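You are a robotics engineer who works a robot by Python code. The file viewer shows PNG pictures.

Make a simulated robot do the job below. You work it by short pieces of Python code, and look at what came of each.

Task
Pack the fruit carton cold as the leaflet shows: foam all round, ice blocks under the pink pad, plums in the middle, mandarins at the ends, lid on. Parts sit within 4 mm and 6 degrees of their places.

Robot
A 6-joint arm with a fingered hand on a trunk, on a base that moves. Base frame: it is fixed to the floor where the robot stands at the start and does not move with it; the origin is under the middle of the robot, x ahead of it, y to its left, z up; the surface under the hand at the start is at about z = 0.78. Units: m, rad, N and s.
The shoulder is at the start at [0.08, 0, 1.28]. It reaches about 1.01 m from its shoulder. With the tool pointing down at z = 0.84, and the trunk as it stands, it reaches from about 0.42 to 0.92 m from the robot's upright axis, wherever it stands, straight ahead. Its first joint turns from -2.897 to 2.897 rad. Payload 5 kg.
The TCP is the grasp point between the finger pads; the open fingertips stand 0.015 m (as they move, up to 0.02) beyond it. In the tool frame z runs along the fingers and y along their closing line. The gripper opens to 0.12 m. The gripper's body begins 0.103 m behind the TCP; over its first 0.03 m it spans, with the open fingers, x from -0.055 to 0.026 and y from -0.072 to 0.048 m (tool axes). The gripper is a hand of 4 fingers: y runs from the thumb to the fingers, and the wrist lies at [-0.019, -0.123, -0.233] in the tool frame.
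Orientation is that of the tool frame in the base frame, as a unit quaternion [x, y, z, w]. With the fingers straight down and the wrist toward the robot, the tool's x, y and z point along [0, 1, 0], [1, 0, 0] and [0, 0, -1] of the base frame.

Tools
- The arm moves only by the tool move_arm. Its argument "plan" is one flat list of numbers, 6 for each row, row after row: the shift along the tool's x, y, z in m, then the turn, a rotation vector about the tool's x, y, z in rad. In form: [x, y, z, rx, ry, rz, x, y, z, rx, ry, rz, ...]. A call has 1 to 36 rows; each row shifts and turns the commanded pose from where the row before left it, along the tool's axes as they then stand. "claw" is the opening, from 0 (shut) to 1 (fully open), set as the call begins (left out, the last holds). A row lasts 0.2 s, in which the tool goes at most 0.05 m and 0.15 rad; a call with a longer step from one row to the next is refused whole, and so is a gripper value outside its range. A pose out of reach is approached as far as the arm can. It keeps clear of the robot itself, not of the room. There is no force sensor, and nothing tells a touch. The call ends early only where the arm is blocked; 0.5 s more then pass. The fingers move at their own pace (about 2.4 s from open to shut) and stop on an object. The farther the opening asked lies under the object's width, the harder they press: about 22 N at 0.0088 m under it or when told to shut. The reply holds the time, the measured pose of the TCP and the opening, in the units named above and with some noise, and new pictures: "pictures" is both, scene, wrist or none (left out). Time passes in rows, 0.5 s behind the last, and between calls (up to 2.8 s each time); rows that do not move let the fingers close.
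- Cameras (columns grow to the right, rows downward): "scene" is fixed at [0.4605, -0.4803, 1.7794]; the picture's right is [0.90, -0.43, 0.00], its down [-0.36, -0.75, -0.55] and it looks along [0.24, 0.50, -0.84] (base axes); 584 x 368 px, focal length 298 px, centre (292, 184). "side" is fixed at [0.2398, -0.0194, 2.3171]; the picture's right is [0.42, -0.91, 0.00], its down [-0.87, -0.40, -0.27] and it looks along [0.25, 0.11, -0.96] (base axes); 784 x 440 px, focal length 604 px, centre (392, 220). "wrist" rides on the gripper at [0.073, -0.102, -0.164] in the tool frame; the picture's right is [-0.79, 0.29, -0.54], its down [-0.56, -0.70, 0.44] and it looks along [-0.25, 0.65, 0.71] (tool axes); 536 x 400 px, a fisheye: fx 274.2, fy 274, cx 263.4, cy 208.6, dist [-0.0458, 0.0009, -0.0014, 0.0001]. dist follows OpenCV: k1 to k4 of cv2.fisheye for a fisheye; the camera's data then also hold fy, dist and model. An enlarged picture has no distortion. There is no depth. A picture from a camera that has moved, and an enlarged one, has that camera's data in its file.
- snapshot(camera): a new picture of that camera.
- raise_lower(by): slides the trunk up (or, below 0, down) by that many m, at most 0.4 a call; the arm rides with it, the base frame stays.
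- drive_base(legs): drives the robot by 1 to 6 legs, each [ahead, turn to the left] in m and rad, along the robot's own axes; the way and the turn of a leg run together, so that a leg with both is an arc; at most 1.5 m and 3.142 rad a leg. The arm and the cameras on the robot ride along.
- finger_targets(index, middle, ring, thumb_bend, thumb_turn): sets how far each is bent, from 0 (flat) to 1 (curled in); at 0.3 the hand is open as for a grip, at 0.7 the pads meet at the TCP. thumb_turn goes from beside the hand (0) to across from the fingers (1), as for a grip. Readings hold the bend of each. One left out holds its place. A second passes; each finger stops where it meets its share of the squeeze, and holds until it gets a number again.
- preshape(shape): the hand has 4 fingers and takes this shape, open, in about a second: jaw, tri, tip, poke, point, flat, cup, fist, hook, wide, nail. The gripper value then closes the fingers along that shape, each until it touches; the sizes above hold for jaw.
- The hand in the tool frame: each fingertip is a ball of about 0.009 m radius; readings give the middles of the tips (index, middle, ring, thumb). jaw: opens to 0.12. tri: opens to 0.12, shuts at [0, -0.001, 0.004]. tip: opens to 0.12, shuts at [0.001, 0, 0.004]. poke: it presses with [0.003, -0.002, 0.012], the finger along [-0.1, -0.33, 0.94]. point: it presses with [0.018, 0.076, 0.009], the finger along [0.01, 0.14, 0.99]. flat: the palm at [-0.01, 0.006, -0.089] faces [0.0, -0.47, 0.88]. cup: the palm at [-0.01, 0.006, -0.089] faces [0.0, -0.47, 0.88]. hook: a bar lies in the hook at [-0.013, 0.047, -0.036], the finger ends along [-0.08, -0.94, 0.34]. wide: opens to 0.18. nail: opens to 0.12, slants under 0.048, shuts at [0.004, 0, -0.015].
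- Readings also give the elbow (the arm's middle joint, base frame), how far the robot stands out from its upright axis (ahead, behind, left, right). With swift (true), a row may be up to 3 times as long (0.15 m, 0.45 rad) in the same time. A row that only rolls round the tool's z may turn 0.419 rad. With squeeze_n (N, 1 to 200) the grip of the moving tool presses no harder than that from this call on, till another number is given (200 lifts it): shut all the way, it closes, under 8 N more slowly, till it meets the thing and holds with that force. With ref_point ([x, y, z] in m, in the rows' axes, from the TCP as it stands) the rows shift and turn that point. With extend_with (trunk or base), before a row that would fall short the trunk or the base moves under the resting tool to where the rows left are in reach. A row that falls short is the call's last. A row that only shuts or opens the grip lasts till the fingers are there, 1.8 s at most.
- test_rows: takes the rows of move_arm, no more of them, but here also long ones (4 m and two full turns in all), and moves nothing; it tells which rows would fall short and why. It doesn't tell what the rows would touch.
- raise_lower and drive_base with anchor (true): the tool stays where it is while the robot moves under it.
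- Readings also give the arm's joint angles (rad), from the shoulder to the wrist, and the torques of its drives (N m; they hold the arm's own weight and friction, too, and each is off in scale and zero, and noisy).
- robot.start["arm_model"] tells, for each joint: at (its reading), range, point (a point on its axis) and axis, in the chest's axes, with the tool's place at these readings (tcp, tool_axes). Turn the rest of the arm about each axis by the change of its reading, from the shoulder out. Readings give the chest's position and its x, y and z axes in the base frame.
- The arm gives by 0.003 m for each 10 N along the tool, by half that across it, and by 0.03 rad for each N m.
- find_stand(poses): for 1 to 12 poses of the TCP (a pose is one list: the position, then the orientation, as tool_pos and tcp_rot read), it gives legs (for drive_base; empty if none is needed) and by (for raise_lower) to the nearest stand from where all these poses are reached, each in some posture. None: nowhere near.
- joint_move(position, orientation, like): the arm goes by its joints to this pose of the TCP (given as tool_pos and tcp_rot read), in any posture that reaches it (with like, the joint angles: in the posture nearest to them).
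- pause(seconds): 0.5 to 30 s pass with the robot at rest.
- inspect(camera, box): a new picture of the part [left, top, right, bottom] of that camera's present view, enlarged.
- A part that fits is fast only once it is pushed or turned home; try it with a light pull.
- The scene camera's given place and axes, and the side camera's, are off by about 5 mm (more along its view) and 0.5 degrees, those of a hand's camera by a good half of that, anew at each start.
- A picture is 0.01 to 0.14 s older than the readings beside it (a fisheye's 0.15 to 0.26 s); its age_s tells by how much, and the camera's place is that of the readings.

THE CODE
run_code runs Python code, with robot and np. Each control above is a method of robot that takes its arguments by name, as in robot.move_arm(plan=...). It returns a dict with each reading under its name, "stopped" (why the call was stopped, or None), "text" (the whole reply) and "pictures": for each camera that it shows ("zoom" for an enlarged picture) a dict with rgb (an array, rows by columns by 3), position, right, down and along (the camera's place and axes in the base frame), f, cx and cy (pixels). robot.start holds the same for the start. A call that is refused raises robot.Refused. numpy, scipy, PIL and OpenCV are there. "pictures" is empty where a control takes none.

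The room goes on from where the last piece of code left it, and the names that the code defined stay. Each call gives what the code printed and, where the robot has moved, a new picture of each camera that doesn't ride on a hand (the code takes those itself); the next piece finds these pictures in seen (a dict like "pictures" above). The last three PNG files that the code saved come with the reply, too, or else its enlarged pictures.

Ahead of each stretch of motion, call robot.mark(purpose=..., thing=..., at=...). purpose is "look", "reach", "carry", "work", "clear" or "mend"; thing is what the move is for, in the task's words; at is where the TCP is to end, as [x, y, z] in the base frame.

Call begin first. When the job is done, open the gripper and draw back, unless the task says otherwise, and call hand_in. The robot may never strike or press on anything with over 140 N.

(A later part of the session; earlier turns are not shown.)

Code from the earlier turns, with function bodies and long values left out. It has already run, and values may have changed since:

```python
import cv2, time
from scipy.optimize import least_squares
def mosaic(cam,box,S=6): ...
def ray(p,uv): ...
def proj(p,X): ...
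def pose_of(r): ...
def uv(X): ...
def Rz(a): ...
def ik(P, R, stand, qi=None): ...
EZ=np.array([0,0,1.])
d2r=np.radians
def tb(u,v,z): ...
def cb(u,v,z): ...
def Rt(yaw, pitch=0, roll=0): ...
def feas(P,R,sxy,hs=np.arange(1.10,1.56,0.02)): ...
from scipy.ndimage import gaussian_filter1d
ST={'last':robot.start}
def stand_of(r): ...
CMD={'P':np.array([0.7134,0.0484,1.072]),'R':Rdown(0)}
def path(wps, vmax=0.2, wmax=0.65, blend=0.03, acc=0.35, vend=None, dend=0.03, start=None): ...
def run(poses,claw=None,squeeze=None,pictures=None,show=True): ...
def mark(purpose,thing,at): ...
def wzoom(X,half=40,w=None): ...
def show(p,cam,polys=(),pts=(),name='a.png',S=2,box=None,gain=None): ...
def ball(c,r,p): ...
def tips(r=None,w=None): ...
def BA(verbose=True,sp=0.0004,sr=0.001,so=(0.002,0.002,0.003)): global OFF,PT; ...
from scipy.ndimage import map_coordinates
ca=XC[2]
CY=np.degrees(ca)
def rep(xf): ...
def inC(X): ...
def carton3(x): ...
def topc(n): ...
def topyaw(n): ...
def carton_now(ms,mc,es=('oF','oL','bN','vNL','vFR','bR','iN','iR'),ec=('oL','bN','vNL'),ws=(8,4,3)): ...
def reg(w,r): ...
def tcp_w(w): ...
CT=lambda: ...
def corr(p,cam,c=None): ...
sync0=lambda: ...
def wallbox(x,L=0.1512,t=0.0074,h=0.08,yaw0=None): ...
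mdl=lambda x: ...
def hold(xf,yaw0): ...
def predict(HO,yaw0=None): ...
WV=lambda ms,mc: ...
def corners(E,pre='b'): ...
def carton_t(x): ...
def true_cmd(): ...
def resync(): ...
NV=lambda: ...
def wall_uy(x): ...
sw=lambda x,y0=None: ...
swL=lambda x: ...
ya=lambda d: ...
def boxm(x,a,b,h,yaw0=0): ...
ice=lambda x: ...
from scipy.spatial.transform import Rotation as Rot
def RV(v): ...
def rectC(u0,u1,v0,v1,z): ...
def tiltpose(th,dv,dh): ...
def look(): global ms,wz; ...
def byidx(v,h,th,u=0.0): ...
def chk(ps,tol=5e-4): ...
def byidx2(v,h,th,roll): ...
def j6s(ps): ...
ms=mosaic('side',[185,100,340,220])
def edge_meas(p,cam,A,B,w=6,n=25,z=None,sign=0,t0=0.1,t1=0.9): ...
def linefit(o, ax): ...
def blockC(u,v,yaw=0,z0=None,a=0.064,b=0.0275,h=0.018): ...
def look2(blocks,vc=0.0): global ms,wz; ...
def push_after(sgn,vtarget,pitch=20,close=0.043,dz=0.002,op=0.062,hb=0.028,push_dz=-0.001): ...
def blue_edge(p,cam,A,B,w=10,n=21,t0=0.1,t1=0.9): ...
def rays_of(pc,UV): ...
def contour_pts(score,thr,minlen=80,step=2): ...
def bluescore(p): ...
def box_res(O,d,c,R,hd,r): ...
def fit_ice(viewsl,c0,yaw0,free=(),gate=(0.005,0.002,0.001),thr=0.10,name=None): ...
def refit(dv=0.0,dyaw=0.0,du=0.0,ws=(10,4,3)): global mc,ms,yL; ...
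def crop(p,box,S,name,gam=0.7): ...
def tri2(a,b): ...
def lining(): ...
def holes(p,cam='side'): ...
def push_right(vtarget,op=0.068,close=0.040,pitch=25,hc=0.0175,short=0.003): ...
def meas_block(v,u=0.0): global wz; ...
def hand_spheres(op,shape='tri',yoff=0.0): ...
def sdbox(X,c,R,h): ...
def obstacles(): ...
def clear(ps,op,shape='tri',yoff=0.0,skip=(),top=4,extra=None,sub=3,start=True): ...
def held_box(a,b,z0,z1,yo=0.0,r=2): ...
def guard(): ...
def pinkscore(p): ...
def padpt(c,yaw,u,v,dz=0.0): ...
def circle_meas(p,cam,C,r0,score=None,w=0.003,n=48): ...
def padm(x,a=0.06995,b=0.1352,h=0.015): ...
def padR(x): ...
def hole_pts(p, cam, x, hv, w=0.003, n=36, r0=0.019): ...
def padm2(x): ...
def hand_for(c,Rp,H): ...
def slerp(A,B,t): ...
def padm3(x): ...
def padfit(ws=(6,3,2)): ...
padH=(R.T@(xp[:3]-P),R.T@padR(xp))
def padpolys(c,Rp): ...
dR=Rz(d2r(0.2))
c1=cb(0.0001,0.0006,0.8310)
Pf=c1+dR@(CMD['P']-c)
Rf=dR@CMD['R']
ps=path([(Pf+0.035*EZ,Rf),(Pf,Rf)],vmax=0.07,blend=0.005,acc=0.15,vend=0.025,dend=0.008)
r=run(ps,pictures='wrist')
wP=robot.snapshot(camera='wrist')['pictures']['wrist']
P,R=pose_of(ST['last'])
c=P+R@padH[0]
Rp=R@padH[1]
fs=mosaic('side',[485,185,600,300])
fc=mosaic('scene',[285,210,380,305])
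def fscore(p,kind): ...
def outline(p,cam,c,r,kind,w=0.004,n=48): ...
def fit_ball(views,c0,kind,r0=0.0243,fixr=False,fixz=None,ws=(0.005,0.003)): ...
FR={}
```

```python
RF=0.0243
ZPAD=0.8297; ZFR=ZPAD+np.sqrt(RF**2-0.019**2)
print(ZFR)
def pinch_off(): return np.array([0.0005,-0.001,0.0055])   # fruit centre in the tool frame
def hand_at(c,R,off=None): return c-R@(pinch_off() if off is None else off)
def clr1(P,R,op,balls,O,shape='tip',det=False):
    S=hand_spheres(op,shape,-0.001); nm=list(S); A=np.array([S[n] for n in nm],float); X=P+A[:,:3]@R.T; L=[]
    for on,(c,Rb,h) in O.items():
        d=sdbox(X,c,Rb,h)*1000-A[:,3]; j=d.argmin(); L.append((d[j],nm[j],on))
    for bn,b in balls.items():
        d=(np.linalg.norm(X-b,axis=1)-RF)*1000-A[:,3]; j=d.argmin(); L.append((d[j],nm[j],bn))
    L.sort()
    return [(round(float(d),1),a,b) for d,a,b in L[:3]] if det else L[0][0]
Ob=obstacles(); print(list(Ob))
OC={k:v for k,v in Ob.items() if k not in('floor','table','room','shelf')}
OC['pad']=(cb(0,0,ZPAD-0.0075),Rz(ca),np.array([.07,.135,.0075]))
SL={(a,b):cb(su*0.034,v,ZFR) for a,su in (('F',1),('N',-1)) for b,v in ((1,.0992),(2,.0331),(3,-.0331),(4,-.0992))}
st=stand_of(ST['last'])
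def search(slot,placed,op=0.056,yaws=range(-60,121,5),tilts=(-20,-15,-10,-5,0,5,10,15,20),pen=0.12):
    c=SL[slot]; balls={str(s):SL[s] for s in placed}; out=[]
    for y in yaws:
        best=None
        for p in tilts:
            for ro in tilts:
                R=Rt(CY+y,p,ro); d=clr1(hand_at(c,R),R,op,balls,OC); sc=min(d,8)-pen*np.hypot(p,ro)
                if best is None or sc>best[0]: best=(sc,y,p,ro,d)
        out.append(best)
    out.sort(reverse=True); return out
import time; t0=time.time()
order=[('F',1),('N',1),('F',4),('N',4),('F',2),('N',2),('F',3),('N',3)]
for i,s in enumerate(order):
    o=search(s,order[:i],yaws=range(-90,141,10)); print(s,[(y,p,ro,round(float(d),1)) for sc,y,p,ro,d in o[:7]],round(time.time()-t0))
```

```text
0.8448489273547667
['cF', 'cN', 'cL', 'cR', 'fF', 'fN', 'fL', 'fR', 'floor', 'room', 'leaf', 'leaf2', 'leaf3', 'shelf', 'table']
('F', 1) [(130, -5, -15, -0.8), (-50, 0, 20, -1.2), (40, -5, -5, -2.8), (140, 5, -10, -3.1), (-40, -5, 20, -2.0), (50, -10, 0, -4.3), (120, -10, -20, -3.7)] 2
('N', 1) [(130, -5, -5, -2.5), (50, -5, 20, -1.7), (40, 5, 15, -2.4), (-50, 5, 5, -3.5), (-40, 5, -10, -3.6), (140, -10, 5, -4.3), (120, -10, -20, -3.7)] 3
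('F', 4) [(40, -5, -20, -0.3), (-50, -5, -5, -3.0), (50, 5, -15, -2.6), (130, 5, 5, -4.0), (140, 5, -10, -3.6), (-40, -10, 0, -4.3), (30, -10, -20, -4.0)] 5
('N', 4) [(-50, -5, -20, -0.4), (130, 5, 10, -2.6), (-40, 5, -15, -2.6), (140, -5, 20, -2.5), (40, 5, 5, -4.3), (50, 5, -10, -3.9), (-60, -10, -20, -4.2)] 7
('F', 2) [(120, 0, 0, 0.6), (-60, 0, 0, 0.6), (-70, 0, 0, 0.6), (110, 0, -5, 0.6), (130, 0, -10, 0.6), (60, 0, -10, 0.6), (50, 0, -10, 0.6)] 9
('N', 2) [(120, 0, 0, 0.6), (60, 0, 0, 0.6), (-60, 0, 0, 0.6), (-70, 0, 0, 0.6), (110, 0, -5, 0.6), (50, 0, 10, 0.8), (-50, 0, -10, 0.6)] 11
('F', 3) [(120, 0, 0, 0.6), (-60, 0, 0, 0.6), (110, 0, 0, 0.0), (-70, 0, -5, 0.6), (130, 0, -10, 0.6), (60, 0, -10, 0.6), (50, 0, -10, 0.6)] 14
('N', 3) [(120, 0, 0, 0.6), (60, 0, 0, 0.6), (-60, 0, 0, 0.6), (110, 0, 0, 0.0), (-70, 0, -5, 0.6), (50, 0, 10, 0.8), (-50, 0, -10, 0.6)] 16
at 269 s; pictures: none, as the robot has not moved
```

```python
def pinch_off(): return np.array([0.0005,-0.001,0.0075])
ZFR=0.8458
SL={(a,b):cb(su*0.034,v,ZFR) for a,su in (('F',1),('N',-1)) for b,v in ((1,.0992),(2,.0331),(3,-.0331),(4,-.0992))}
OC['pad']=(cb(0,0,ZPAD-0.0075-0.003),Rz(ca),np.array([.07,.135,.0075]))
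def search(slot,placed,op=0.055,yaws=range(-60,121,5),pit=(-7,-3.5,0,3.5,7),rol=(-30,-25,-20,-15,-10,-5,0,5,10,15,20,25,30),pen=0.06):
    c=SL[slot]; balls={str(s):SL[s]-0.001*EZ for s in placed}; out=[]
    for y in yaws:
        best=None
        for p in pit:
            for ro in rol:
                R=Rt(CY+y,p,ro); d=clr1(hand_at(c,R),R,op,balls,OC); sc=min(d,7)-pen*np.hypot(p,ro)
                if best is None or sc>best[0]: best=(sc,y,p,ro,d)
        out.append(best)
    out.sort(reverse=True); return out
t0=time.time()
for i,s in enumerate(order):
    o=search(s,order[:i],yaws=range(-90,151,5)); print(s)
    for sc,y,p,ro,d in o[:8]:
        R=Rt(CY+y,p,ro); P=hand_at(SL[s],R); print('   ',y,p,ro,clr1(P,R,0.055,{str(k):SL[k] for k in order[:i]},OC,det=True),feas(P,R,st[:3],np.arange(1.2,1.5,0.04)))
print(time.time()-t0)
```

```text
('F', 1)
    135 0 -25 [(3.2, 'tnail', 'fF'), (3.8, 'iDIP', 'fL'), (7.0, 'inail', 'pad')] (np.float64(1.2), np.float64(1.2))
    -45 -7 25 [(2.4, 'tIP', 'fL'), (2.9, 'inail', 'fF'), (4.0, 'tnail', 'pad')] (np.float64(1.2), np.float64(1.4))
    -50 7 20 [(1.9, 'tnail', 'fL'), (2.4, 'iDIP', 'fF'), (2.4, 'inail', 'pad')] (np.float64(1.2), np.float64(1.36))
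    130 -7 -20 [(1.5, 'iDIP', 'fL'), (3.4, 'tIP', 'fF'), (4.2, 'tnail', 'pad')] None
    140 7 -20 [(1.1, 'tnail', 'fF'), (2.1, 'inail', 'pad'), (4.9, 'iDIP', 'fL')] None
    -40 -7 25 [(0.4, 'iDIP', 'fF'), (4.0, 'tnail', 'pad'), (6.2, 'tIP', 'fL')] (np.float64(1.2), np.float64(1.4))
    -55 7 20 [(-0.5, 'tIP', 'fL'), (2.4, 'inail', 'pad'), (5.8, 'iDIP', 'fF')] (np.float64(1.2), np.float64(1.36))
    125 -7 -25 [(-0.5, 'iDIP', 'fL'), (4.4, 'tnail', 'pad'), (8.7, 'tnail', 'fF')] (np.float64(1.2), np.float64(1.28))
('N', 1)
    45 -7 25 [(1.6, 'tIP', 'fN'), (2.2, 'rPIP', "('F', 1)"), (3.2, 'inail', 'fL')] (np.float64(1.2), np.float64(1.44))
    40 7 15 [(0.3, 'tIP', 'fN'), (1.4, 'iDIP', 'fL'), (1.5, 'rPIP', "('F', 1)")] (np.float64(1.2), np.float64(1.44))
    50 -7 25 [(-0.7, 'rPIP', "('F', 1)"), (0.7, 'iDIP', 'fL'), (4.0, 'tnail', 'pad')] (np.float64(1.2), np.float64(1.44))
    -50 7 5 [(-1.4, 'tIP', 'fL'), (-1.2, 'tIP', 'fN'), (1.8, 'inail', 'pad')] (np.float64(1.2), np.float64(1.36))
    130 -7 -5 [(-1.4, 'iDIP', 'fN'), (-1.4, 'iDIP', 'fL'), (3.7, 'tnail', 'pad')] None
    -45 7 0 [(-1.8, 'tIP', 'fN'), (-0.5, 'tIP', 'fL'), (1.8, 'inail', 'pad')] (np.float64(1.2), np.float64(1.32))
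    -40 7 -10 [(-1.6, 'tIP', 'fL'), (-1.4, 'tIP', 'fN'), (1.8, 'inail', 'pad')] (np.float64(1.2), np.float64(1.2))
    35 7 20 [(-1.3, 'tIP', 'fN'), (2.1, 'rPIP', "('F', 1)"), (2.4, 'inail', 'pad')] (np.float64(1.2), np.float64(1.44))
('F', 4)
    45 0 -25 [(3.0, 'tnail', 'fR'), (3.5, 'iDIP', 'fF'), (7.0, 'inail', 'pad')] (np.float64(1.2), np.float64(1.48))
    40 -7 -20 [(1.2, 'iDIP', 'fF'), (3.2, 'tIP', 'fR'), (4.2, 'tnail', 'pad')] (np.float64(1.2), np.float64(1.48))
    50 7 -20 [(0.9, 'tnail', 'fR'), (2.1, 'inail', 'pad'), (4.6, 'iDIP', 'fF')] (np.float64(1.2), np.float64(1.48))
    135 7 0 [(-1.4, 'tIP', 'fF'), (-0.9, 'tIP', 'fR'), (1.8, 'inail', 'pad')] None
    130 7 5 [(-1.8, 'tIP', 'fR'), (-0.8, 'tIP', 'fF'), (1.8, 'inail', 'pad')] None
    35 -7 -25 [(-0.8, 'iDIP', 'fF'), (4.4, 'tnail', 'pad'), (8.5, 'tnail', 'fR')] (np.float64(1.2), np.float64(1.48))
    -50 -7 -5 [(-1.9, 'iDIP', 'fR'), (-0.9, 'iDIP', 'fF'), (3.7, 'tnail', 'pad')] (np.float64(1.2), np.float64(1.4))
    55 7 -20 [(-1.4, 'tIP', 'fR'), (2.1, 'inail', 'pad'), (7.4, 'rPIP', 'cF')] (np.float64(1.2), np.float64(1.48))
('N', 4)
    -45 0 -25 [(2.7, 'tnail', 'fN'), (3.3, 'iDIP', 'fR'), (7.0, 'inail', 'pad')] (np.float64(1.28), np.float64(1.36))
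    130 7 20 [(1.4, 'tnail', 'fR'), (1.9, 'iDIP', 'fN'), (2.4, 'inail', 'pad')] None
    -50 -7 -20 [(1.0, 'iDIP', 'fR'), (2.9, 'tIP', 'fN'), (4.2, 'tnail', 'pad')] (np.float64(1.28), np.float64(1.4))
    135 3.5 30 [(1.4, 'iDIP', 'fN'), (3.1, 'tnail', 'fR'), (3.2, 'wrist', 'leaf3')] None
    -40 7 -20 [(0.6, 'tnail', 'fN'), (2.1, 'inail', 'pad'), (4.0, 'iDIP', "('F', 4)")] (np.float64(1.28), np.float64(1.44))
    45 7 0 [(-1.6, 'tIP', 'fR'), (-1.2, 'tIP', 'fN'), (1.8, 'inail', 'pad')] (np.float64(1.2), np.float64(1.48))
    125 7 20 [(-1.0, 'tIP', 'fR'), (2.4, 'inail', 'pad'), (5.3, 'iDIP', 'fN')] None
    -55 -7 -25 [(-1.0, 'iDIP', 'fR'), (4.4, 'tnail', 'pad'), (8.2, 'tnail', 'fN')] (np.float64(1.28), np.float64(1.32))
('F', 2)
    -60 0 10 [(6.7, 'inail', 'pad'), (6.9, 'ttip', "('F', 1)"), (7.6, 'iDIP', 'fF')] (np.float64(1.2), np.float64(1.32))
    120 0 -5 [(6.3, 'tIP', 'fF'), (6.4, 'itip', "('F', 1)"), (6.4, 'inail', 'pad')] None
    125 0 -15 [(6.6, 'inail', 'pad'), (6.9, 'tIP', 'fF'), (9.6, 'itip', "('F', 1)")] (np.float64(1.2), np.float64(1.24))
    -55 0 20 [(6.9, 'iDIP', 'fF'), (7.1, 'inail', 'pad'), (10.3, 'ttip', "('F', 1)")] (np.float64(1.2), np.float64(1.4))
    55 -3.5 -10 [(6.2, 'tnail', 'pad'), (6.3, 'rPIP', 'cF'), (6.4, 'iDIP', "('F', 1)")] (np.float64(1.2), np.float64(1.48))
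    50 -3.5 -20 [(6.3, 'iDIP', "('F', 1)"), (6.4, 'iDIP', 'fF'), (6.6, 'tnail', 'pad')] (np.float64(1.2), np.float64(1.48))
    130 -3.5 -25 [(5.9, 'tnail', 'fF'), (6.8, 'tnail', 'pad'), (12.6, 'inail', "('F', 1)")] (np.float64(1.2), np.float64(1.32))
    115 -3.5 0 [(4.0, 'itip', "('F', 1)"), (6.0, 'tnail', 'pad'), (7.0, 'tIP', 'fF')] None
('N', 2)
    120 -3.5 5 [(6.0, 'tnail', 'pad'), (6.3, 'iDIP', 'fN'), (6.4, 'itip', "('N', 1)")] (np.float64(1.2), np.float64(1.2))
    60 -3.5 5 [(5.9, 'itip', "('N', 1)"), (5.9, 'tIP', 'fN'), (6.0, 'tnail', 'pad')] (np.float64(1.2), np.float64(1.48))
    -60 0 -5 [(5.8, 'tIP', 'fN'), (6.1, 'ttip', "('N', 1)"), (6.4, 'inail', 'pad')] (np.float64(1.24), np.float64(1.28))
    -55 0 -15 [(6.4, 'tIP', 'fN'), (6.6, 'inail', 'pad'), (6.9, 'tIP', "('N', 1)")] None
    125 -3.5 20 [(6.2, 'iDIP', "('N', 1)"), (6.2, 'tnail', 'pad'), (7.0, 'iDIP', 'fN')] None
    55 0 10 [(5.2, 'tIP', 'fN'), (6.5, 'rPIP', "('F', 2)"), (6.7, 'inail', 'pad')] (np.float64(1.2), np.float64(1.48))
    115 -3.5 0 [(4.0, 'itip', "('N', 1)"), (6.0, 'tnail', 'pad'), (8.1, 'iDIP', 'fN')] (np.float64(1.2), np.float64(1.32))
    -65 3.5 0 [(4.1, 'inail', 'pad'), (4.2, 'ttip', "('N', 1)"), (8.0, 'tIP', 'fN')] (np.float64(1.24), np.float64(1.36))
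('F', 3)
    120 0 -5 [(6.1, 'ttip', "('F', 4)"), (6.3, 'tIP', 'fF'), (6.4, 'inail', 'pad')] (np.float64(1.2), np.float64(1.24))
    -60 0 5 [(5.8, 'iDIP', "('F', 4)"), (6.2, 'iDIP', 'fF'), (6.5, 'inail', 'pad')] (np.float64(1.2), np.float64(1.36))
    125 0 -15 [(6.6, 'inail', 'pad'), (6.9, 'tIP', 'fF'), (6.9, 'tIP', "('F', 4)")] (np.float64(1.2), np.float64(1.32))
    55 -3.5 -10 [(6.2, 'tnail', 'pad'), (6.3, 'rPIP', 'cF'), (6.5, 'iDIP', "('F', 2)")] (np.float64(1.2), np.float64(1.48))
    50 -3.5 -20 [(6.4, 'iDIP', "('F', 2)"), (6.4, 'iDIP', 'fF'), (6.6, 'tnail', 'pad')] (np.float64(1.2), np.float64(1.48))
    -55 -3.5 15 [(6.1, 'tnail', 'pad'), (6.3, 'iDIP', 'fF'), (7.7, 'iDIP', "('F', 4)")] (np.float64(1.2), np.float64(1.44))
    130 0 -25 [(5.3, 'tIP', "('F', 4)"), (5.6, 'tnail', 'fF'), (7.0, 'inail', 'pad')] (np.float64(1.2), np.float64(1.36))
    115 0 0 [(3.7, 'itip', "('F', 2)"), (3.7, 'ttip', "('F', 4)"), (6.4, 'inail', 'pad')] None
('N', 3)
    120 -3.5 5 [(6.0, 'tnail', 'pad'), (6.3, 'iDIP', 'fN'), (6.4, 'ttip', "('N', 4)")] (np.float64(1.2), np.float64(1.28))
    -60 0 -5 [(5.8, 'tIP', 'fN'), (6.1, 'ttip', "('N', 2)"), (6.4, 'itip', "('N', 4)")] (np.float64(1.28), np.float64(1.4))
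    -55 0 -15 [(6.4, 'tIP', 'fN'), (6.6, 'inail', 'pad'), (7.0, 'tIP', "('N', 2)")] (np.float64(1.28), np.float64(1.32))
    60 0 5 [(5.2, 'ttip', "('N', 4)"), (5.7, 'itip', "('N', 2)"), (6.5, 'inail', 'pad')] (np.float64(1.2), np.float64(1.48))
    125 -3.5 20 [(6.2, 'tnail', 'pad'), (6.3, 'iDIP', "('N', 2)"), (7.0, 'iDIP', 'fN')] None
    55 0 10 [(5.2, 'tIP', 'fN'), (6.5, 'rPIP', "('F', 3)"), (6.7, 'inail', 'pad')] (np.float64(1.2), np.float64(1.48))
    115 0 0 [(3.7, 'itip', "('N', 2)"), (3.7, 'ttip', "('N', 4)"), (6.4, 'inail', 'pad')] (np.float64(1.2), np.float64(1.4))
    -65 0 0 [(3.6, 'itip', "('N', 4)"), (3.8, 'ttip', "('N', 2)"), (6.4, 'inail', 'pad')] (np.float64(1.28), np.float64(1.44))
60.52858018875122
at 269 s; pictures: none, as the robot has not moved
```

```python
lidc=(PT['lidFL']+PT['lidNR'])/2; lidyaw=np.arctan2(*(PT['lidFR']-PT['lidNR'])[[1,0]])
OB={'lid':(np.array([lidc[0],lidc[1],0.8045]),Rz(lidyaw),np.array([0.097,0.1615,0.017])),
    'board':(tb(0.653,-0.41,0.790),Rz(d2r(15.95)),np.array([0.105,0.105,0.006])),
    'plate':(np.array([0.641,0.0645,0.796]),Rz(d2r(16.3)),np.array([0.086,0.151,0.0075]))}
PLAN=[(('N',1),45,-5,25),(('F',1),-45,-5,25),(('F',4),45,0,-25),(('N',4),-45,0,-25),(('F',2),57,-2,-8),(('N',2),58,-2,7),(('F',3),57,-2,-8),(('N',3),58,-2,7)]
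def margin(P,R,cz):
    q,e,el,wr=ik(P,R,(st[0],st[1],st[2],cz)); return (round(float(q[5]),2),round(float(q[3]),2),round(float(q[6]),2)) if e<1e-4 else None
for i,(s,y,p,ro) in enumerate(PLAN):
    R=Rt(CY+y,p,ro); P=hand_at(SL[s],R); print(s,clr1(P,R,0.053,{str(k[0]):SL[k[0]] for k in PLAN[:i]},OC,det=True),[margin(P,R,cz) for cz in (1.32,1.36)],[margin(P-0.09*R[:,2],R,cz) for cz in (1.32,1.36)])
def picks(k,p,ro,left,cz,yaws=range(-110,91,10),op=0.064):
    out=[]
    for y in yaws:
        R=Rt(y,p,ro); P=hand_at(FR[k],R); d=min(clr1(P-t*EZ*-1,R,op,{j:FR[j] for j in left if j!=k},{a:b for a,b in OB.items() if a!='board'}) for t in (0,0.015))
        if d>4:
            m=margin(P,R,cz); m2=margin(P+0.10*EZ,R,cz)
            if m and m2 and m[0]>-1.96 and m2[0]>-1.96: out.append((y,round(float(d))))
    return out
for cz in (1.32,1.36):
  for p,ro in ((-5,25),(0,-25)):
    for k in ('m1','m2','m3','m4'): print(cz,p,ro,k,picks(k,p,ro,list(FR),cz))
  for p,ro in ((-2,-8),(-2,7)):
    for k in ('p1','p2','p3','p4'): print(cz,p,ro,k,picks(k,p,ro,['p1','p2','p3','p4'],cz))
```

```text
('N', 1) [(2.6, 'tIP', 'fN'), (3.6, 'iDIP', 'fL'), (5.3, 'tnail', 'pad')] [(-1.17, 1.09, -0.27), (-1.07, 0.98, -0.34)] [(-1.36, 1.23, -0.2), (-1.28, 1.15, -0.26)]
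('F', 1) [(3.3, 'iDIP', 'fF'), (3.4, 'tIP', 'fL'), (5.3, 'tnail', 'pad')] [(-1.29, 0.86, 1.81), (-1.2, 0.7, 1.91)] [(-1.54, 1.27, 1.6), (-1.46, 1.2, 1.66)]
('F', 4) [(3.6, 'tIP', 'fR'), (4.0, 'iDIP', 'fF'), (6.9, 'inail', 'pad')] [(-1.22, 1.51, -0.49), (-1.12, 1.43, -0.48)] [(-1.45, 1.68, -0.47), (-1.36, 1.62, -0.45)]
('N', 4) [(3.3, 'tIP', 'fN'), (3.8, 'iDIP', 'fR'), (6.9, 'inail', 'pad')] [(-1.87, 0.77, 1.14), (-1.77, 0.6, 1.23)] [(-1.91, 0.63, 1.11), (-1.81, 0.47, 1.21)]
('F', 2) [(3.5, 'rPIP', 'cF'), (5.4, 'iDIP', "('F', 1)"), (7.1, 'tnail', 'pad')] [(-1.18, 1.15, -0.57), (-1.08, 1.05, -0.6)] [(-1.4, 1.33, -0.5), (-1.32, 1.28, -0.52)]
('N', 2) [(6.0, 'tIP', 'fN'), (6.9, 'tnail', 'pad'), (7.4, 'itip', "('N', 1)")] [(-1.36, 1.28, -0.51), (-1.26, 1.19, -0.55)] [(-1.55, 1.4, -0.43), (-1.46, 1.35, -0.47)]
('F', 3) [(3.5, 'rPIP', 'cF'), (5.4, 'iDIP', "('F', 2)"), (7.1, 'tnail', 'pad')] [(-1.27, 1.29, -0.65), (-1.17, 1.21, -0.68)] [(-1.49, 1.47, -0.57), (-1.4, 1.42, -0.6)]
('N', 3) [(6.0, 'tIP', 'fN'), (6.5, 'ttip', "('N', 4)"), (6.9, 'tnail', 'pad')] [(-1.45, 1.39, -0.57), (-1.35, 1.31, -0.62)] [(-1.63, 1.51, -0.49), (-1.55, 1.46, -0.53)]
1.32 -5 25 m1 [(-40, 8)]
1.32 -5 25 m2 [(-50, 7), (-40, 8)]
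1.32 -5 25 m3 [(-40, 8)]
1.32 -5 25 m4 [(-50, 7), (-40, 13), (-30, 20), (-20, 13), (-10, 6)]
1.32 0 -25 m1 [(-50, 6), (70, 7), (80, 7)]
1.32 0 -25 m2 [(70, 4)]
1.32 0 -25 m3 [(-40, 12), (-30, 12), (-20, 4), (50, 5), (60, 11), (70, 14)]
1.32 0 -25 m4 [(-40, 5), (-30, 11), (-20, 4), (40, 7), (50, 13), (60, 12)]
1.32 -2 -8 p1 [(-50, 6), (-40, 12), (-30, 19), (-20, 13), (-10, 7), (40, 5), (50, 11)]
1.32 -2 -8 p2 [(-50, 5), (-40, 11), (-30, 18), (-20, 24), (-10, 27), (0, 31), (10, 38), (20, 45), (30, 40), (40, 33), (50, 25)]
1.32 -2 -8 p3 [(-50, 6), (-40, 12), (-30, 19), (-20, 26), (-10, 27), (0, 30), (10, 34), (20, 38), (30, 40)]
1.32 -2 -8 p4 [(-50, 5), (-40, 11), (-30, 18), (-20, 11), (-10, 4)]
1.32 -2 7 p1 [(-50, 6), (-40, 12), (-30, 15), (-20, 12), (-10, 6)]
1.32 -2 7 p2 [(-100, 6), (-50, 6), (-40, 12), (-30, 19), (-20, 26), (-10, 31), (0, 37), (10, 42), (20, 47), (30, 41), (40, 34)]
1.32 -2 7 p3 [(-50, 6), (-40, 11), (-30, 14), (-20, 12), (-10, 13), (0, 15), (10, 19)]
1.32 -2 7 p4 [(-50, 6), (-40, 12), (-30, 19), (-20, 13), (-10, 7)]
1.36 -5 25 m1 [(-40, 8)]
1.36 -5 25 m2 [(-50, 7), (-40, 8)]
1.36 -5 25 m3 [(-40, 8)]
1.36 -5 25 m4 [(-50, 7), (-40, 13), (-30, 20), (-20, 13), (-10, 6)]
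1.36 0 -25 m1 [(-50, 6), (70, 7), (80, 7)]
1.36 0 -25 m2 [(70, 4)]
1.36 0 -25 m3 [(-50, 6), (-40, 12), (-30, 12), (-20, 4), (50, 5), (60, 11), (70, 14), (80, 7)]
1.36 0 -25 m4 [(-40, 5), (-30, 11), (-20, 4), (40, 7), (50, 13), (60, 12), (70, 4)]
1.36 -2 -8 p1 [(-50, 6), (-40, 12), (-30, 19), (-20, 13), (-10, 7), (40, 5), (50, 11), (60, 18)]
1.36 -2 -8 p2 [(-50, 5), (-40, 11), (-30, 18), (-20, 24), (-10, 27), (0, 31), (10, 38), (20, 45), (30, 40), (40, 33), (50, 25), (60, 18)]
1.36 -2 -8 p3 [(-50, 6), (-40, 12), (-30, 19), (-20, 26), (-10, 27), (0, 30), (10, 34), (20, 38), (30, 40), (40, 34), (50, 27)]
1.36 -2 -8 p4 [(-50, 5), (-40, 11), (-30, 18), (-20, 11), (-10, 4), (40, 6)]
1.36 -2 7 p1 [(-50, 6), (-40, 12), (-30, 15), (-20, 12), (-10, 6), (40, 6)]
1.36 -2 7 p2 [(-100, 6), (-50, 6), (-40, 12), (-30, 19), (-20, 26), (-10, 31), (0, 37), (10, 42), (20, 47), (30, 41), (40, 34), (50, 27)]
1.36 -2 7 p3 [(-50, 6), (-40, 11), (-30, 14), (-20, 12), (-10, 13), (0, 15), (10, 19), (20, 23), (30, 25)]
1.36 -2 7 p4 [(-50, 6), (-40, 12), (-30, 19), (-20, 13), (-10, 7)]
at 269 s; pictures: none, as the robot has not moved
```

```python
P0,R0c=CMD['P'].copy(),CMD['R'].copy()
mark('clear','pink pad',P0+0.03*EZ)
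r=run([(P0+0.0005*EZ,R0c),(P0+0.002*EZ,R0c),(P0+0.004*EZ,R0c),(P0+0.009*EZ,R0c),(P0+0.018*EZ,R0c),(P0+0.03*EZ,R0c)],claw=0.072/0.12,pictures='wrist')
print(r['gripper_width'],r['fingertips'])
wP=robot.snapshot(camera='wrist')['pictures']['wrist']; refit()
show(ms,'side',padpolys(cb(0,0,ZPAD),Rz(ca)),name='a.png',S=1.6,box=(50,60,880,600))
show(wP,'wrist',padpolys(cb(0,0,ZPAD),Rz(ca)),name='c.png',S=3,box=(80,100,400,400))
```

```text
t=272.1 stopped None pos [0.6251 0.5658 0.8636] yaw 70.42 z [ 0.0178  0.0091 -0.9998] w 0.0715
   off cmd mm [ 0.3 -0.7 -1.3] deg [0.04 0.08 0.08]
0.0715 [[-0.0003, 0.0452, 0.0054], [-0.011, -0.0044, -0.056], [-0.0331, -0.0086, -0.0662], [-0.0006, -0.0472, 0.0028]]
si:oF(n34 0.7/0.4) si:oL(n40 0.7/0.2) si:bN(n31 0.6/0.3) si:vNL(n39 0.8/0.6) si:vFR(n38 0.1/0.1) si:bR(n40 1.2/0.2) si:iN(n28 -0.3/0.4) sc:oL(n22 0.9/0.3) sc:bN(n28 0.4/0.3) sc:vNL(n40 -0.5/0.0)
carton moved mm [-0.    0.04] deg -0.01
at 272 s; pictures: scene, side, a.png, c.png
```

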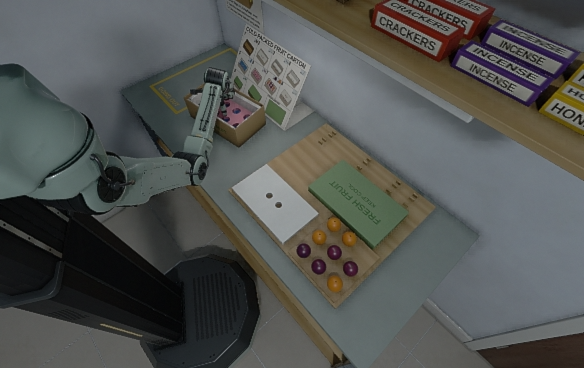

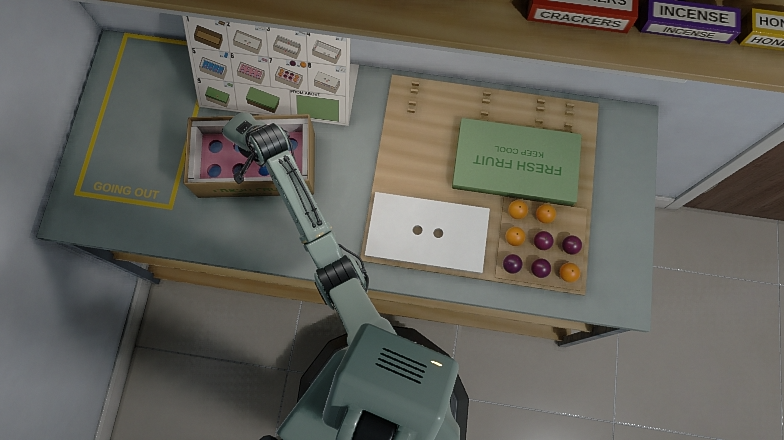

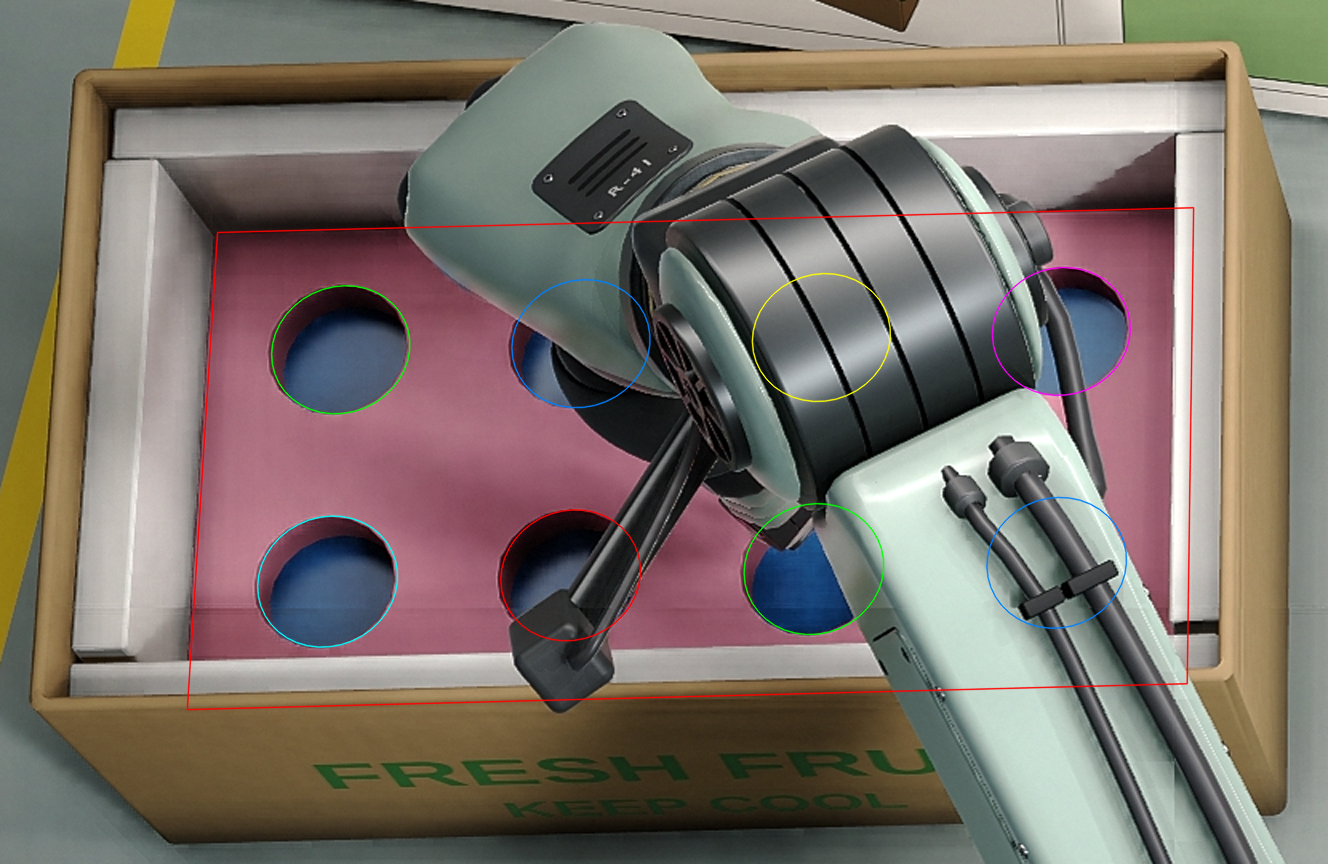

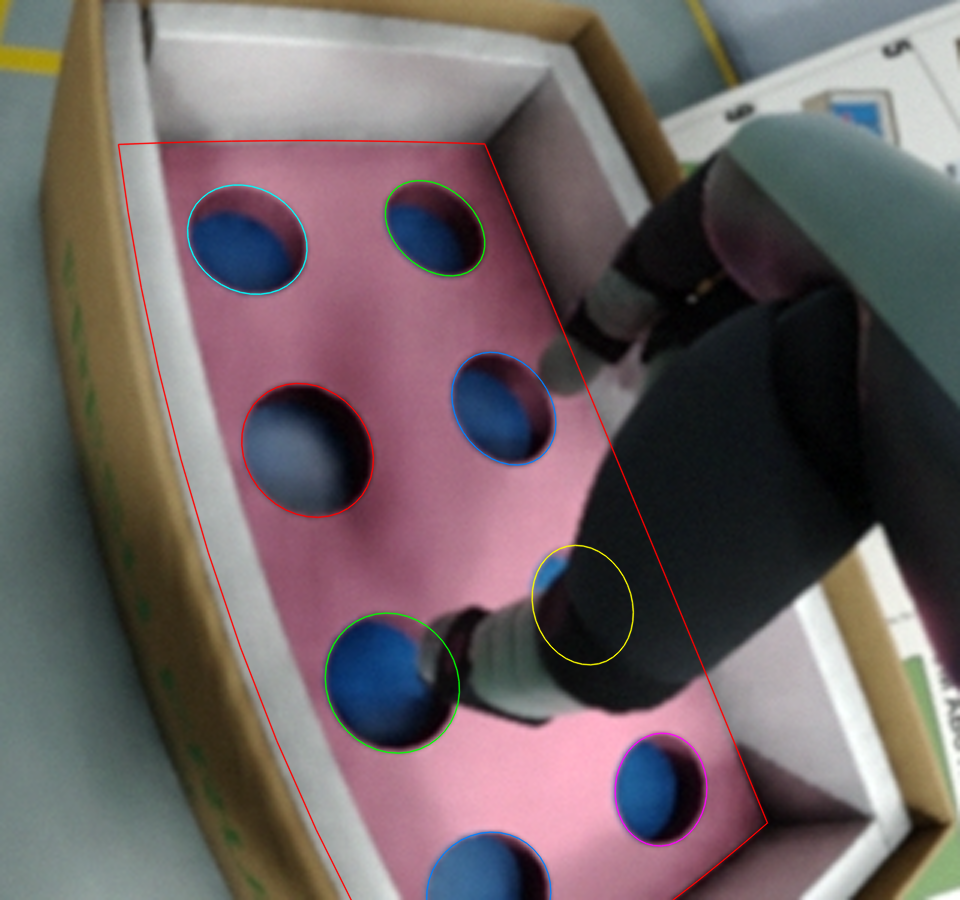

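```python
PADV=0.0006
def slotp(s,z=None):
    return cb((1 if s[0]=='F' else -1)*0.034,PADV+{1:.0992,2:.0331,3:-.0331,4:-.0992}[s[1]],ZFR if z is None else z)
PLACED={}; LEFT=list(FR)
def clear2(ps,op,held=None,skip=(),top=4,sub=4,shape='tip',yoff=-0.001,start=None,extra=None):
    O=obstacles(); O.update(OB); O.pop('floor'); O['pad']=(cb(0,0,ZPAD-0.0075),Rz(ca),np.array([.07,.135,.0075]))
    B={k:FR[k] for k in LEFT}; B.update({str(s):c for s,c in PLACED.items()})
    seq=[start or (CMD['P'],CMD['R'])]+list(ps); best={}
    ops=op if np.ndim(op) else [op]*len(ps)
    for i in range(len(ps)):
        S=hand_spheres(ops[i],shape,yoff)
        if held is not None: S['fruit']=(*held,1000*RF)
        if extra: S.update(extra)
        nm=list(S); A=np.array([S[n] for n in nm],float)
        for t in np.arange(1,sub+1)/sub:
            X=(seq[i][0]+A[:,:3]@seq[i][1].T)*(1-t)+(seq[i+1][0]+A[:,:3]@seq[i+1][1].T)*t
            D={on:sdbox(X,c,R,h)*1000-A[:,3] for on,(c,R,h) in O.items()}
            D.update({bn:(np.linalg.norm(X-b,axis=1)-RF)*1000-A[:,3] for bn,b in B.items()})
            for on,d in D.items():
                for j in np.where(d<30)[0]:
                    key=(nm[j],on)
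                    if key in skip or on in skip or nm[j] in skip: continue
                    if key not in best or d[j]<best[key][0]: best[key]=(float(d[j]),i)
    L=sorted(best.items(),key=lambda kv:kv[1][0])[:top]
    print('clearance mm:',[(a,b,round(d,1),i) for (a,b),(d,i) in L])
    return L[0][1][0] if L else 99
def ypr(R):
    f=least_squares(lambda x:Rot.from_matrix(Rt(*x).T@R).as_rotvec(),[np.degrees(np.arctan2(R[1,1],R[0,1])),0,0]); return f.x
CH=np.array([st[0],st[1],0])
def swing(A,Ra,B,Rb,n=3,lift=0.012,rmin=0.0):
    # waypoints between two free-air poses, along an arc about the trunk
    a=A-CH; b=B-CH; ta,tb_=np.arctan2(a[1],a[0]),np.arctan2(b[1],b[0]); ra,rb=np.hypot(*a[:2]),np.hypot(*b[:2]); ya,yb=ypr(Ra),ypr(Rb); W=[]
    for t in np.arange(1,n+1)/(n+1):
        th=ta+(tb_-ta)*t; rr=ra+(rb-ra)*t-0.03*np.sin(np.pi*t); rr=max(rr,rmin)
        W.append((CH+np.array([rr*np.cos(th),rr*np.sin(th),A[2]+(B[2]-A[2])*t+lift*np.sin(np.pi*t)]),Rt(*(ya+(yb-ya)*t))))
    return W
def plan_reach(k,y,p,ro,out=None):
    Rg=Rt(y,p,ro); Pg=hand_at(FR[k],Rg); P,R=CMD['P'],CMD['R']
    d=-R[:,2] if out is None else out/np.linalg.norm(out)
    A=P+d*(0.935-P[2])/d[2]; ap=(EZ-Rg[:,2])/2; B=Pg+ap*0.075/ap[2]
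    wps=[(A,R)]+swing(A,R,B,Rg)+[(B,Rg),(Pg,Rg)]
    return path(wps,vmax=0.235,wmax=0.7,blend=0.025,acc=0.35,vend=0.06,dend=0.02),Pg,Rg
ps,Pg,Rg=plan_reach('m4',-28,-5,25)
chk(ps); clear2(ps,0.072,top=6); print(np.round([uv(p[0]) for p in ps[::3]],3))
```

```text
rows 27 err 0.0000 j6 1.66 elbow bend 1.37 elbow z 0.92
clearance mm: [('tnail', 'board', 6.3, 26), ('ttip', 'board', 10.2, 26), ('mDIP', 'm4', 11.2, 26), ('itip', 'm4', 11.8, 26), ('ttip', 'm4', 11.9, 26), ('inail', 'board', 13.4, 26)]
[[ 0.756  0.373  0.873]
 [ 0.767  0.323  0.935]
 [ 0.799  0.186  0.934]
 [ 0.808  0.047  0.932]
 [ 0.794 -0.093  0.929]
 [ 0.748 -0.225  0.922]
 [ 0.687 -0.35   0.913]
 [ 0.597 -0.457  0.901]
 [ 0.576 -0.488  0.842]]
at 272 s; pictures: none, as the robot has not moved
```

```python
def ok_reach(ps,lim=1.95):
    st_=stand_of(ST['last']); q=np.array(ST['last']['joint angles'])
    for P,R in ps:
        q,e,el,wr=ik(P,R,st_,q)
        if e>3e-4 or abs(q[5])>lim or q[3]<0.35: return False
    return True
def swing(A,Ra,B,Rb,n=3,lift=0.012,bulge=0.0):
    # waypoints between two free-air poses: the straight line, bowed away from the trunk by bulge
    ya,yb=ypr(Ra),ypr(Rb); W=[]; m=(A+B)/2-CH; m[2]=0; m/=np.linalg.norm(m)
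    for t in np.arange(1,n+1)/(n+1):
        W.append((A+(B-A)*t+np.sin(np.pi*t)*(lift*EZ+bulge*m),Rt(*(ya+(yb-ya)*t))))
    return W
def plan_reach(k,y,p,ro,out=None,zA=0.94):
    Rg=Rt(y,p,ro); Pg=hand_at(FR[k],Rg); P,R=CMD['P'],CMD['R']
    d=-R[:,2] if out is None else out/np.linalg.norm(out)
    A=P+d*(zA-P[2])/d[2]; ap=(EZ-Rg[:,2])/2; B=Pg+ap*0.08/ap[2]
    for bulge in (0,0.02,0.04,0.06,0.08,0.10,0.13):
        ps=path([(A,R)]+swing(A,R,B,Rg,bulge=bulge)+[(B,Rg),(Pg,Rg)],vmax=0.235,wmax=0.7,blend=0.025,acc=0.35,vend=0.06,dend=0.02)
        if ok_reach(ps): break
    print('bulge',bulge); return ps,Pg,Rg
ps,Pg,Rg=plan_reach('m4',-28,-5,25)
chk(ps); assert clear2(ps,0.072,top=6)>4
mark('reach','mandarin',Pg)
r=run(ps,claw=0.068/0.12,pictures='wrist'); print(r['gripper_width'],r['fingertips'])
wP=robot.snapshot(camera='wrist')['pictures']['wrist']
P,R=pose_of(r); print('fruit in tool mm',np.round(1000*R.T@(FR['m4']-P),1))
show(wP,'wrist',[ball(FR[k],RF,corr(wP,'wrist')) for k in FR],name='c.png',S=2)
fs=mosaic('side',[485,185,600,300]); fc=mosaic('scene',[285,210,380,305])
crop(fs,(0,0,690,690),1.5,'a.png',0.8); crop(fc,(0,0,570,570),1.8,'b.png',0.7)
```

```text
bulge 0
rows 26 err 0.0000 j6 1.77 elbow bend 1.37 elbow z 0.91
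clearance mm: [('tnail', 'board', 6.3, 25), ('ttip', 'board', 10.2, 25), ('mDIP', 'm4', 11.2, 25), ('itip', 'm4', 11.8, 25), ('ttip', 'm4', 11.9, 25), ('inail', 'board', 13.4, 25)]
t=277.8 stopped None pos [ 0.6901 -0.3058  0.8215] yaw -28.04 z [ 0.2693  0.337  -0.9022] w 0.0674
   off cmd mm [-0.1  1.6 -0.9] deg [ 0.07 -0.06 -0.03]
0.0674 [[0.0005, 0.0428, 0.0053], [-0.011, -0.0044, -0.056], [-0.0332, -0.0089, -0.0655], [0.0, -0.0433, 0.0027]]
fruit in tool mm [-0.4 -0.1  6.2]
at 278 s; pictures: scene, side, c.png, a.png, b.png
```

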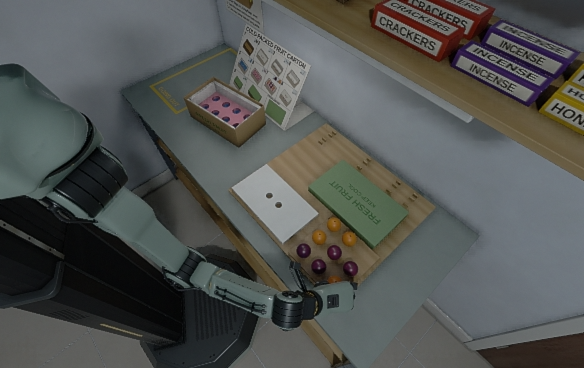

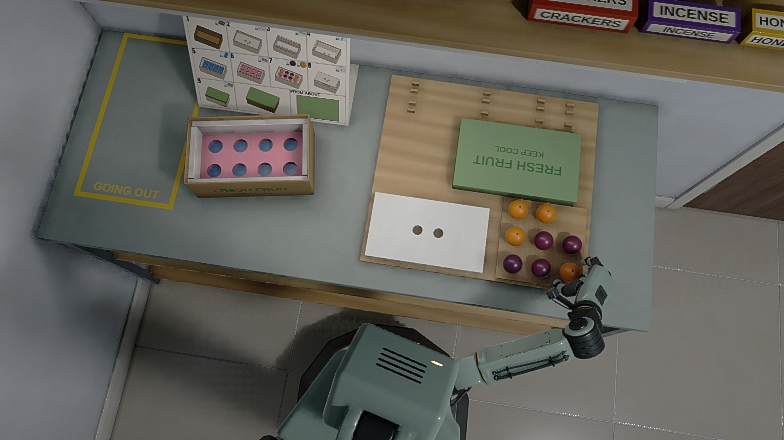

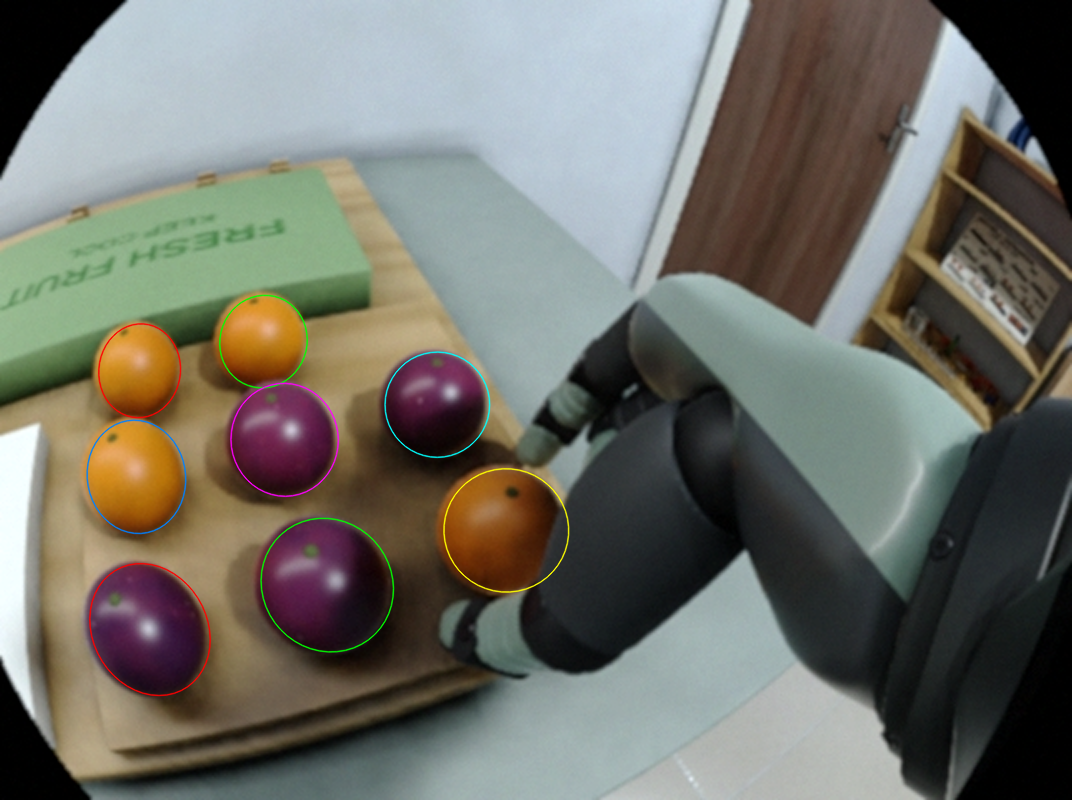

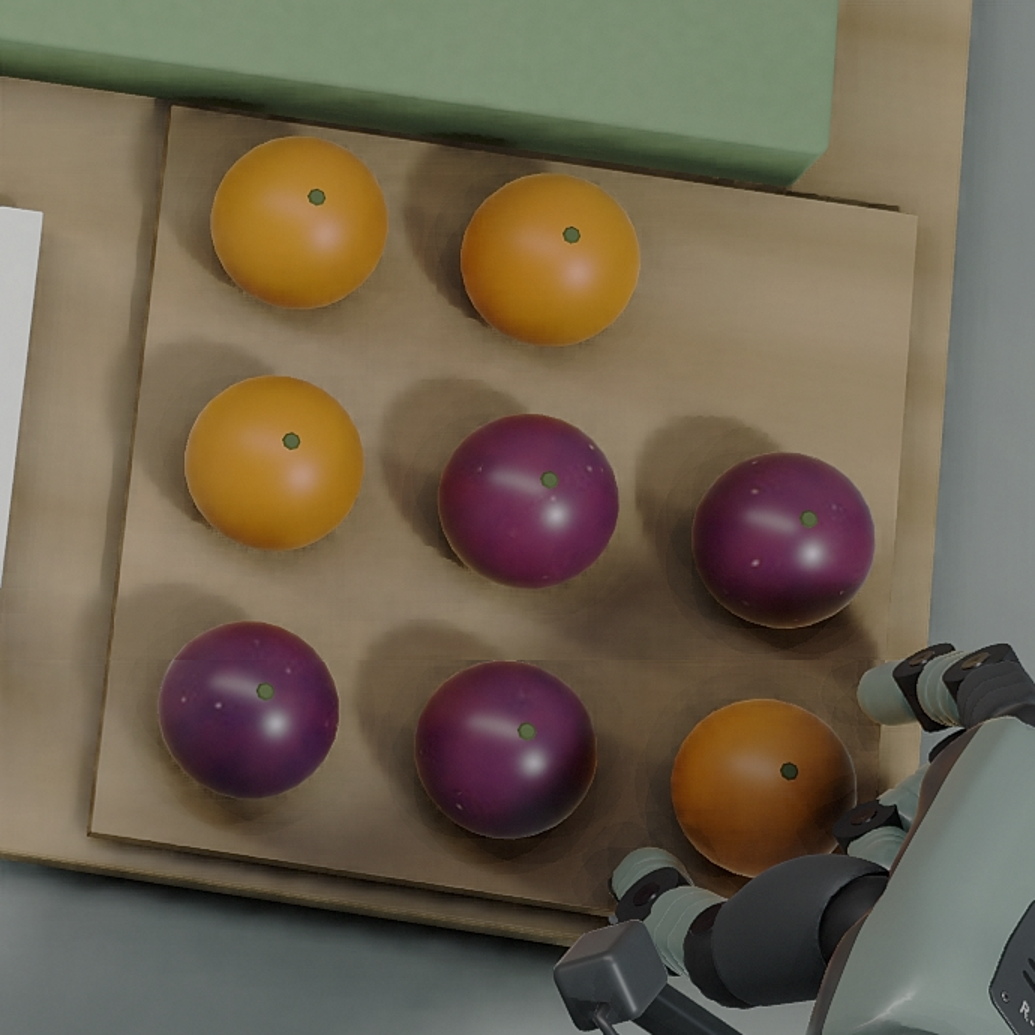

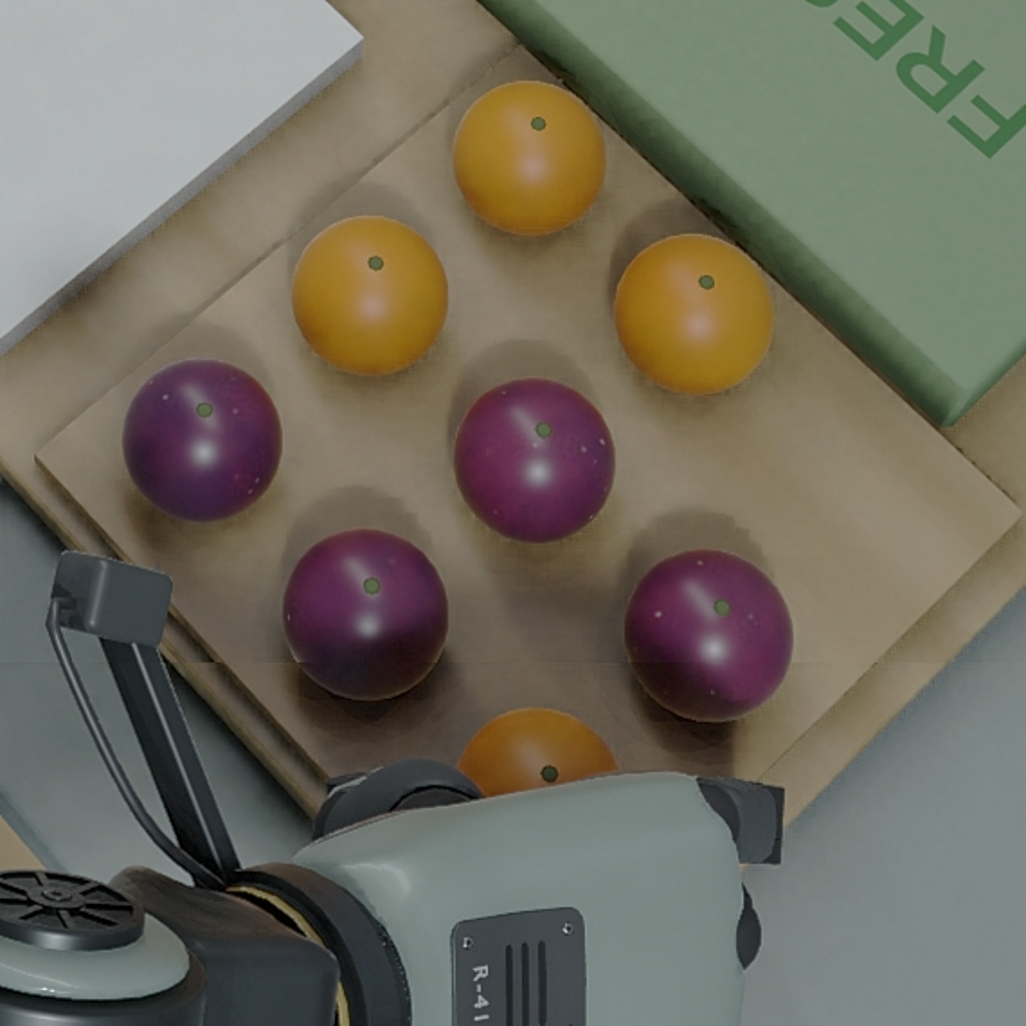

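```python
T=tips()[[0,3]]
show(fs,'side',[ball(T[0],0.009,corr(fs,'side')),ball(T[1],0.009,corr(fs,'side')),ball(FR['m4'],RF,corr(fs,'side')),T],name='a.png',S=4,box=(380,400,690,660))
wz=wzoom(FR['m4'],60,wP)
show(wz,'wrist',[ball(T[0],0.009,corr(wz,'wrist')),ball(T[1],0.009,corr(wz,'wrist')),ball(FR['m4'],RF,corr(wz,'wrist')),T],name='c.png',S=2)
refit(); lining()
def padholes(p=None,which=None):
    p=p or ms; sc=pinkscore(p); out={}
    for s in (which or [(a,b) for a in 'FN' for b in (1,2,3,4)]):
        o=hole_pts2(p,slotp(s,ZPAD))
        f=least_squares(lambda x:np.linalg.norm(o-x,axis=1)-19,inC(slotp(s))[:2],loss='cauchy',f_scale=0.2); out[s]=np.round(f.x,1)
    return out
def hole_pts2(p,C):
    pc=corr(p,'side'); g=p['rgb'][...,0].astype(float); o=[]
    for an in np.linspace(0,2*np.pi,48,endpoint=False):
        dd=np.array([np.cos(an),np.sin(an),0]); s=np.linspace(0.0165,0.0215,41); px=proj(pc,C+np.outer(s,dd))
        gr=gaussian_filter1d(map_coordinates(g,[px[:,1]-0.5,px[:,0]-0.5],order=1),2,order=1); o.append(inC(C+dd*s[gr.argmax()])[:2])
    return np.array(o)
print(padholes())
show(ms,'side',padpolys(cb(0,PADV,ZPAD),Rz(ca)),name='b.png',S=1.6,box=(50,60,880,600))
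```

```text
si:oF(n37 0.1/0.6) si:oL(n40 1.2/0.3) si:bN(n40 0.4/0.3) si:vNL(n39 0.7/0.6) si:vFR(n39 -0.1/0.2) si:bR(n40 0.8/0.2) si:iN(n40 -0.6/0.3) sc:oL(n40 -0.2/0.1) sc:bN(n40 0.3/0.1) sc:vNL(n40 -0.4/0.0)
carton moved mm [-0.07 -0.16] deg 0.07
L top in side [138.4, 0.32, 0.72, 25.0] scene [140.3, 0.05, 0.11, 24.0]
L top out side [152.2, 0.06, 0.04, 25.0] scene [153.1, 0.01, 0.05, 25.0]
R top in side [-136.5, 0.06, 0.11, 25.0] scene [-136.1, 0.19, 0.22, 20.0]
far top in side [72.3, 0.05, 0.14, 25.0] scene [71.8, -0.05, 0.09, 25.0]
near top in side [-72.1, 0.03, 0.05, 25.0] scene [-72.3, -0.03, 0.11, 25.0]
{('F', 1): array([ 34.1, 100.2]), ('F', 2): array([34. , 34.1]), ('F', 3): array([ 34. , -32.1]), ('F', 4): array([ 34. , -98.2]), ('N', 1): array([-34. , 100.2]), ('N', 2): array([-34.1,  34.1]), ('N', 3): array([-34.1, -32. ]), ('N', 4): array([-34.2, -98.2])}
at 278 s; pictures: a.png, c.png, b.png
```

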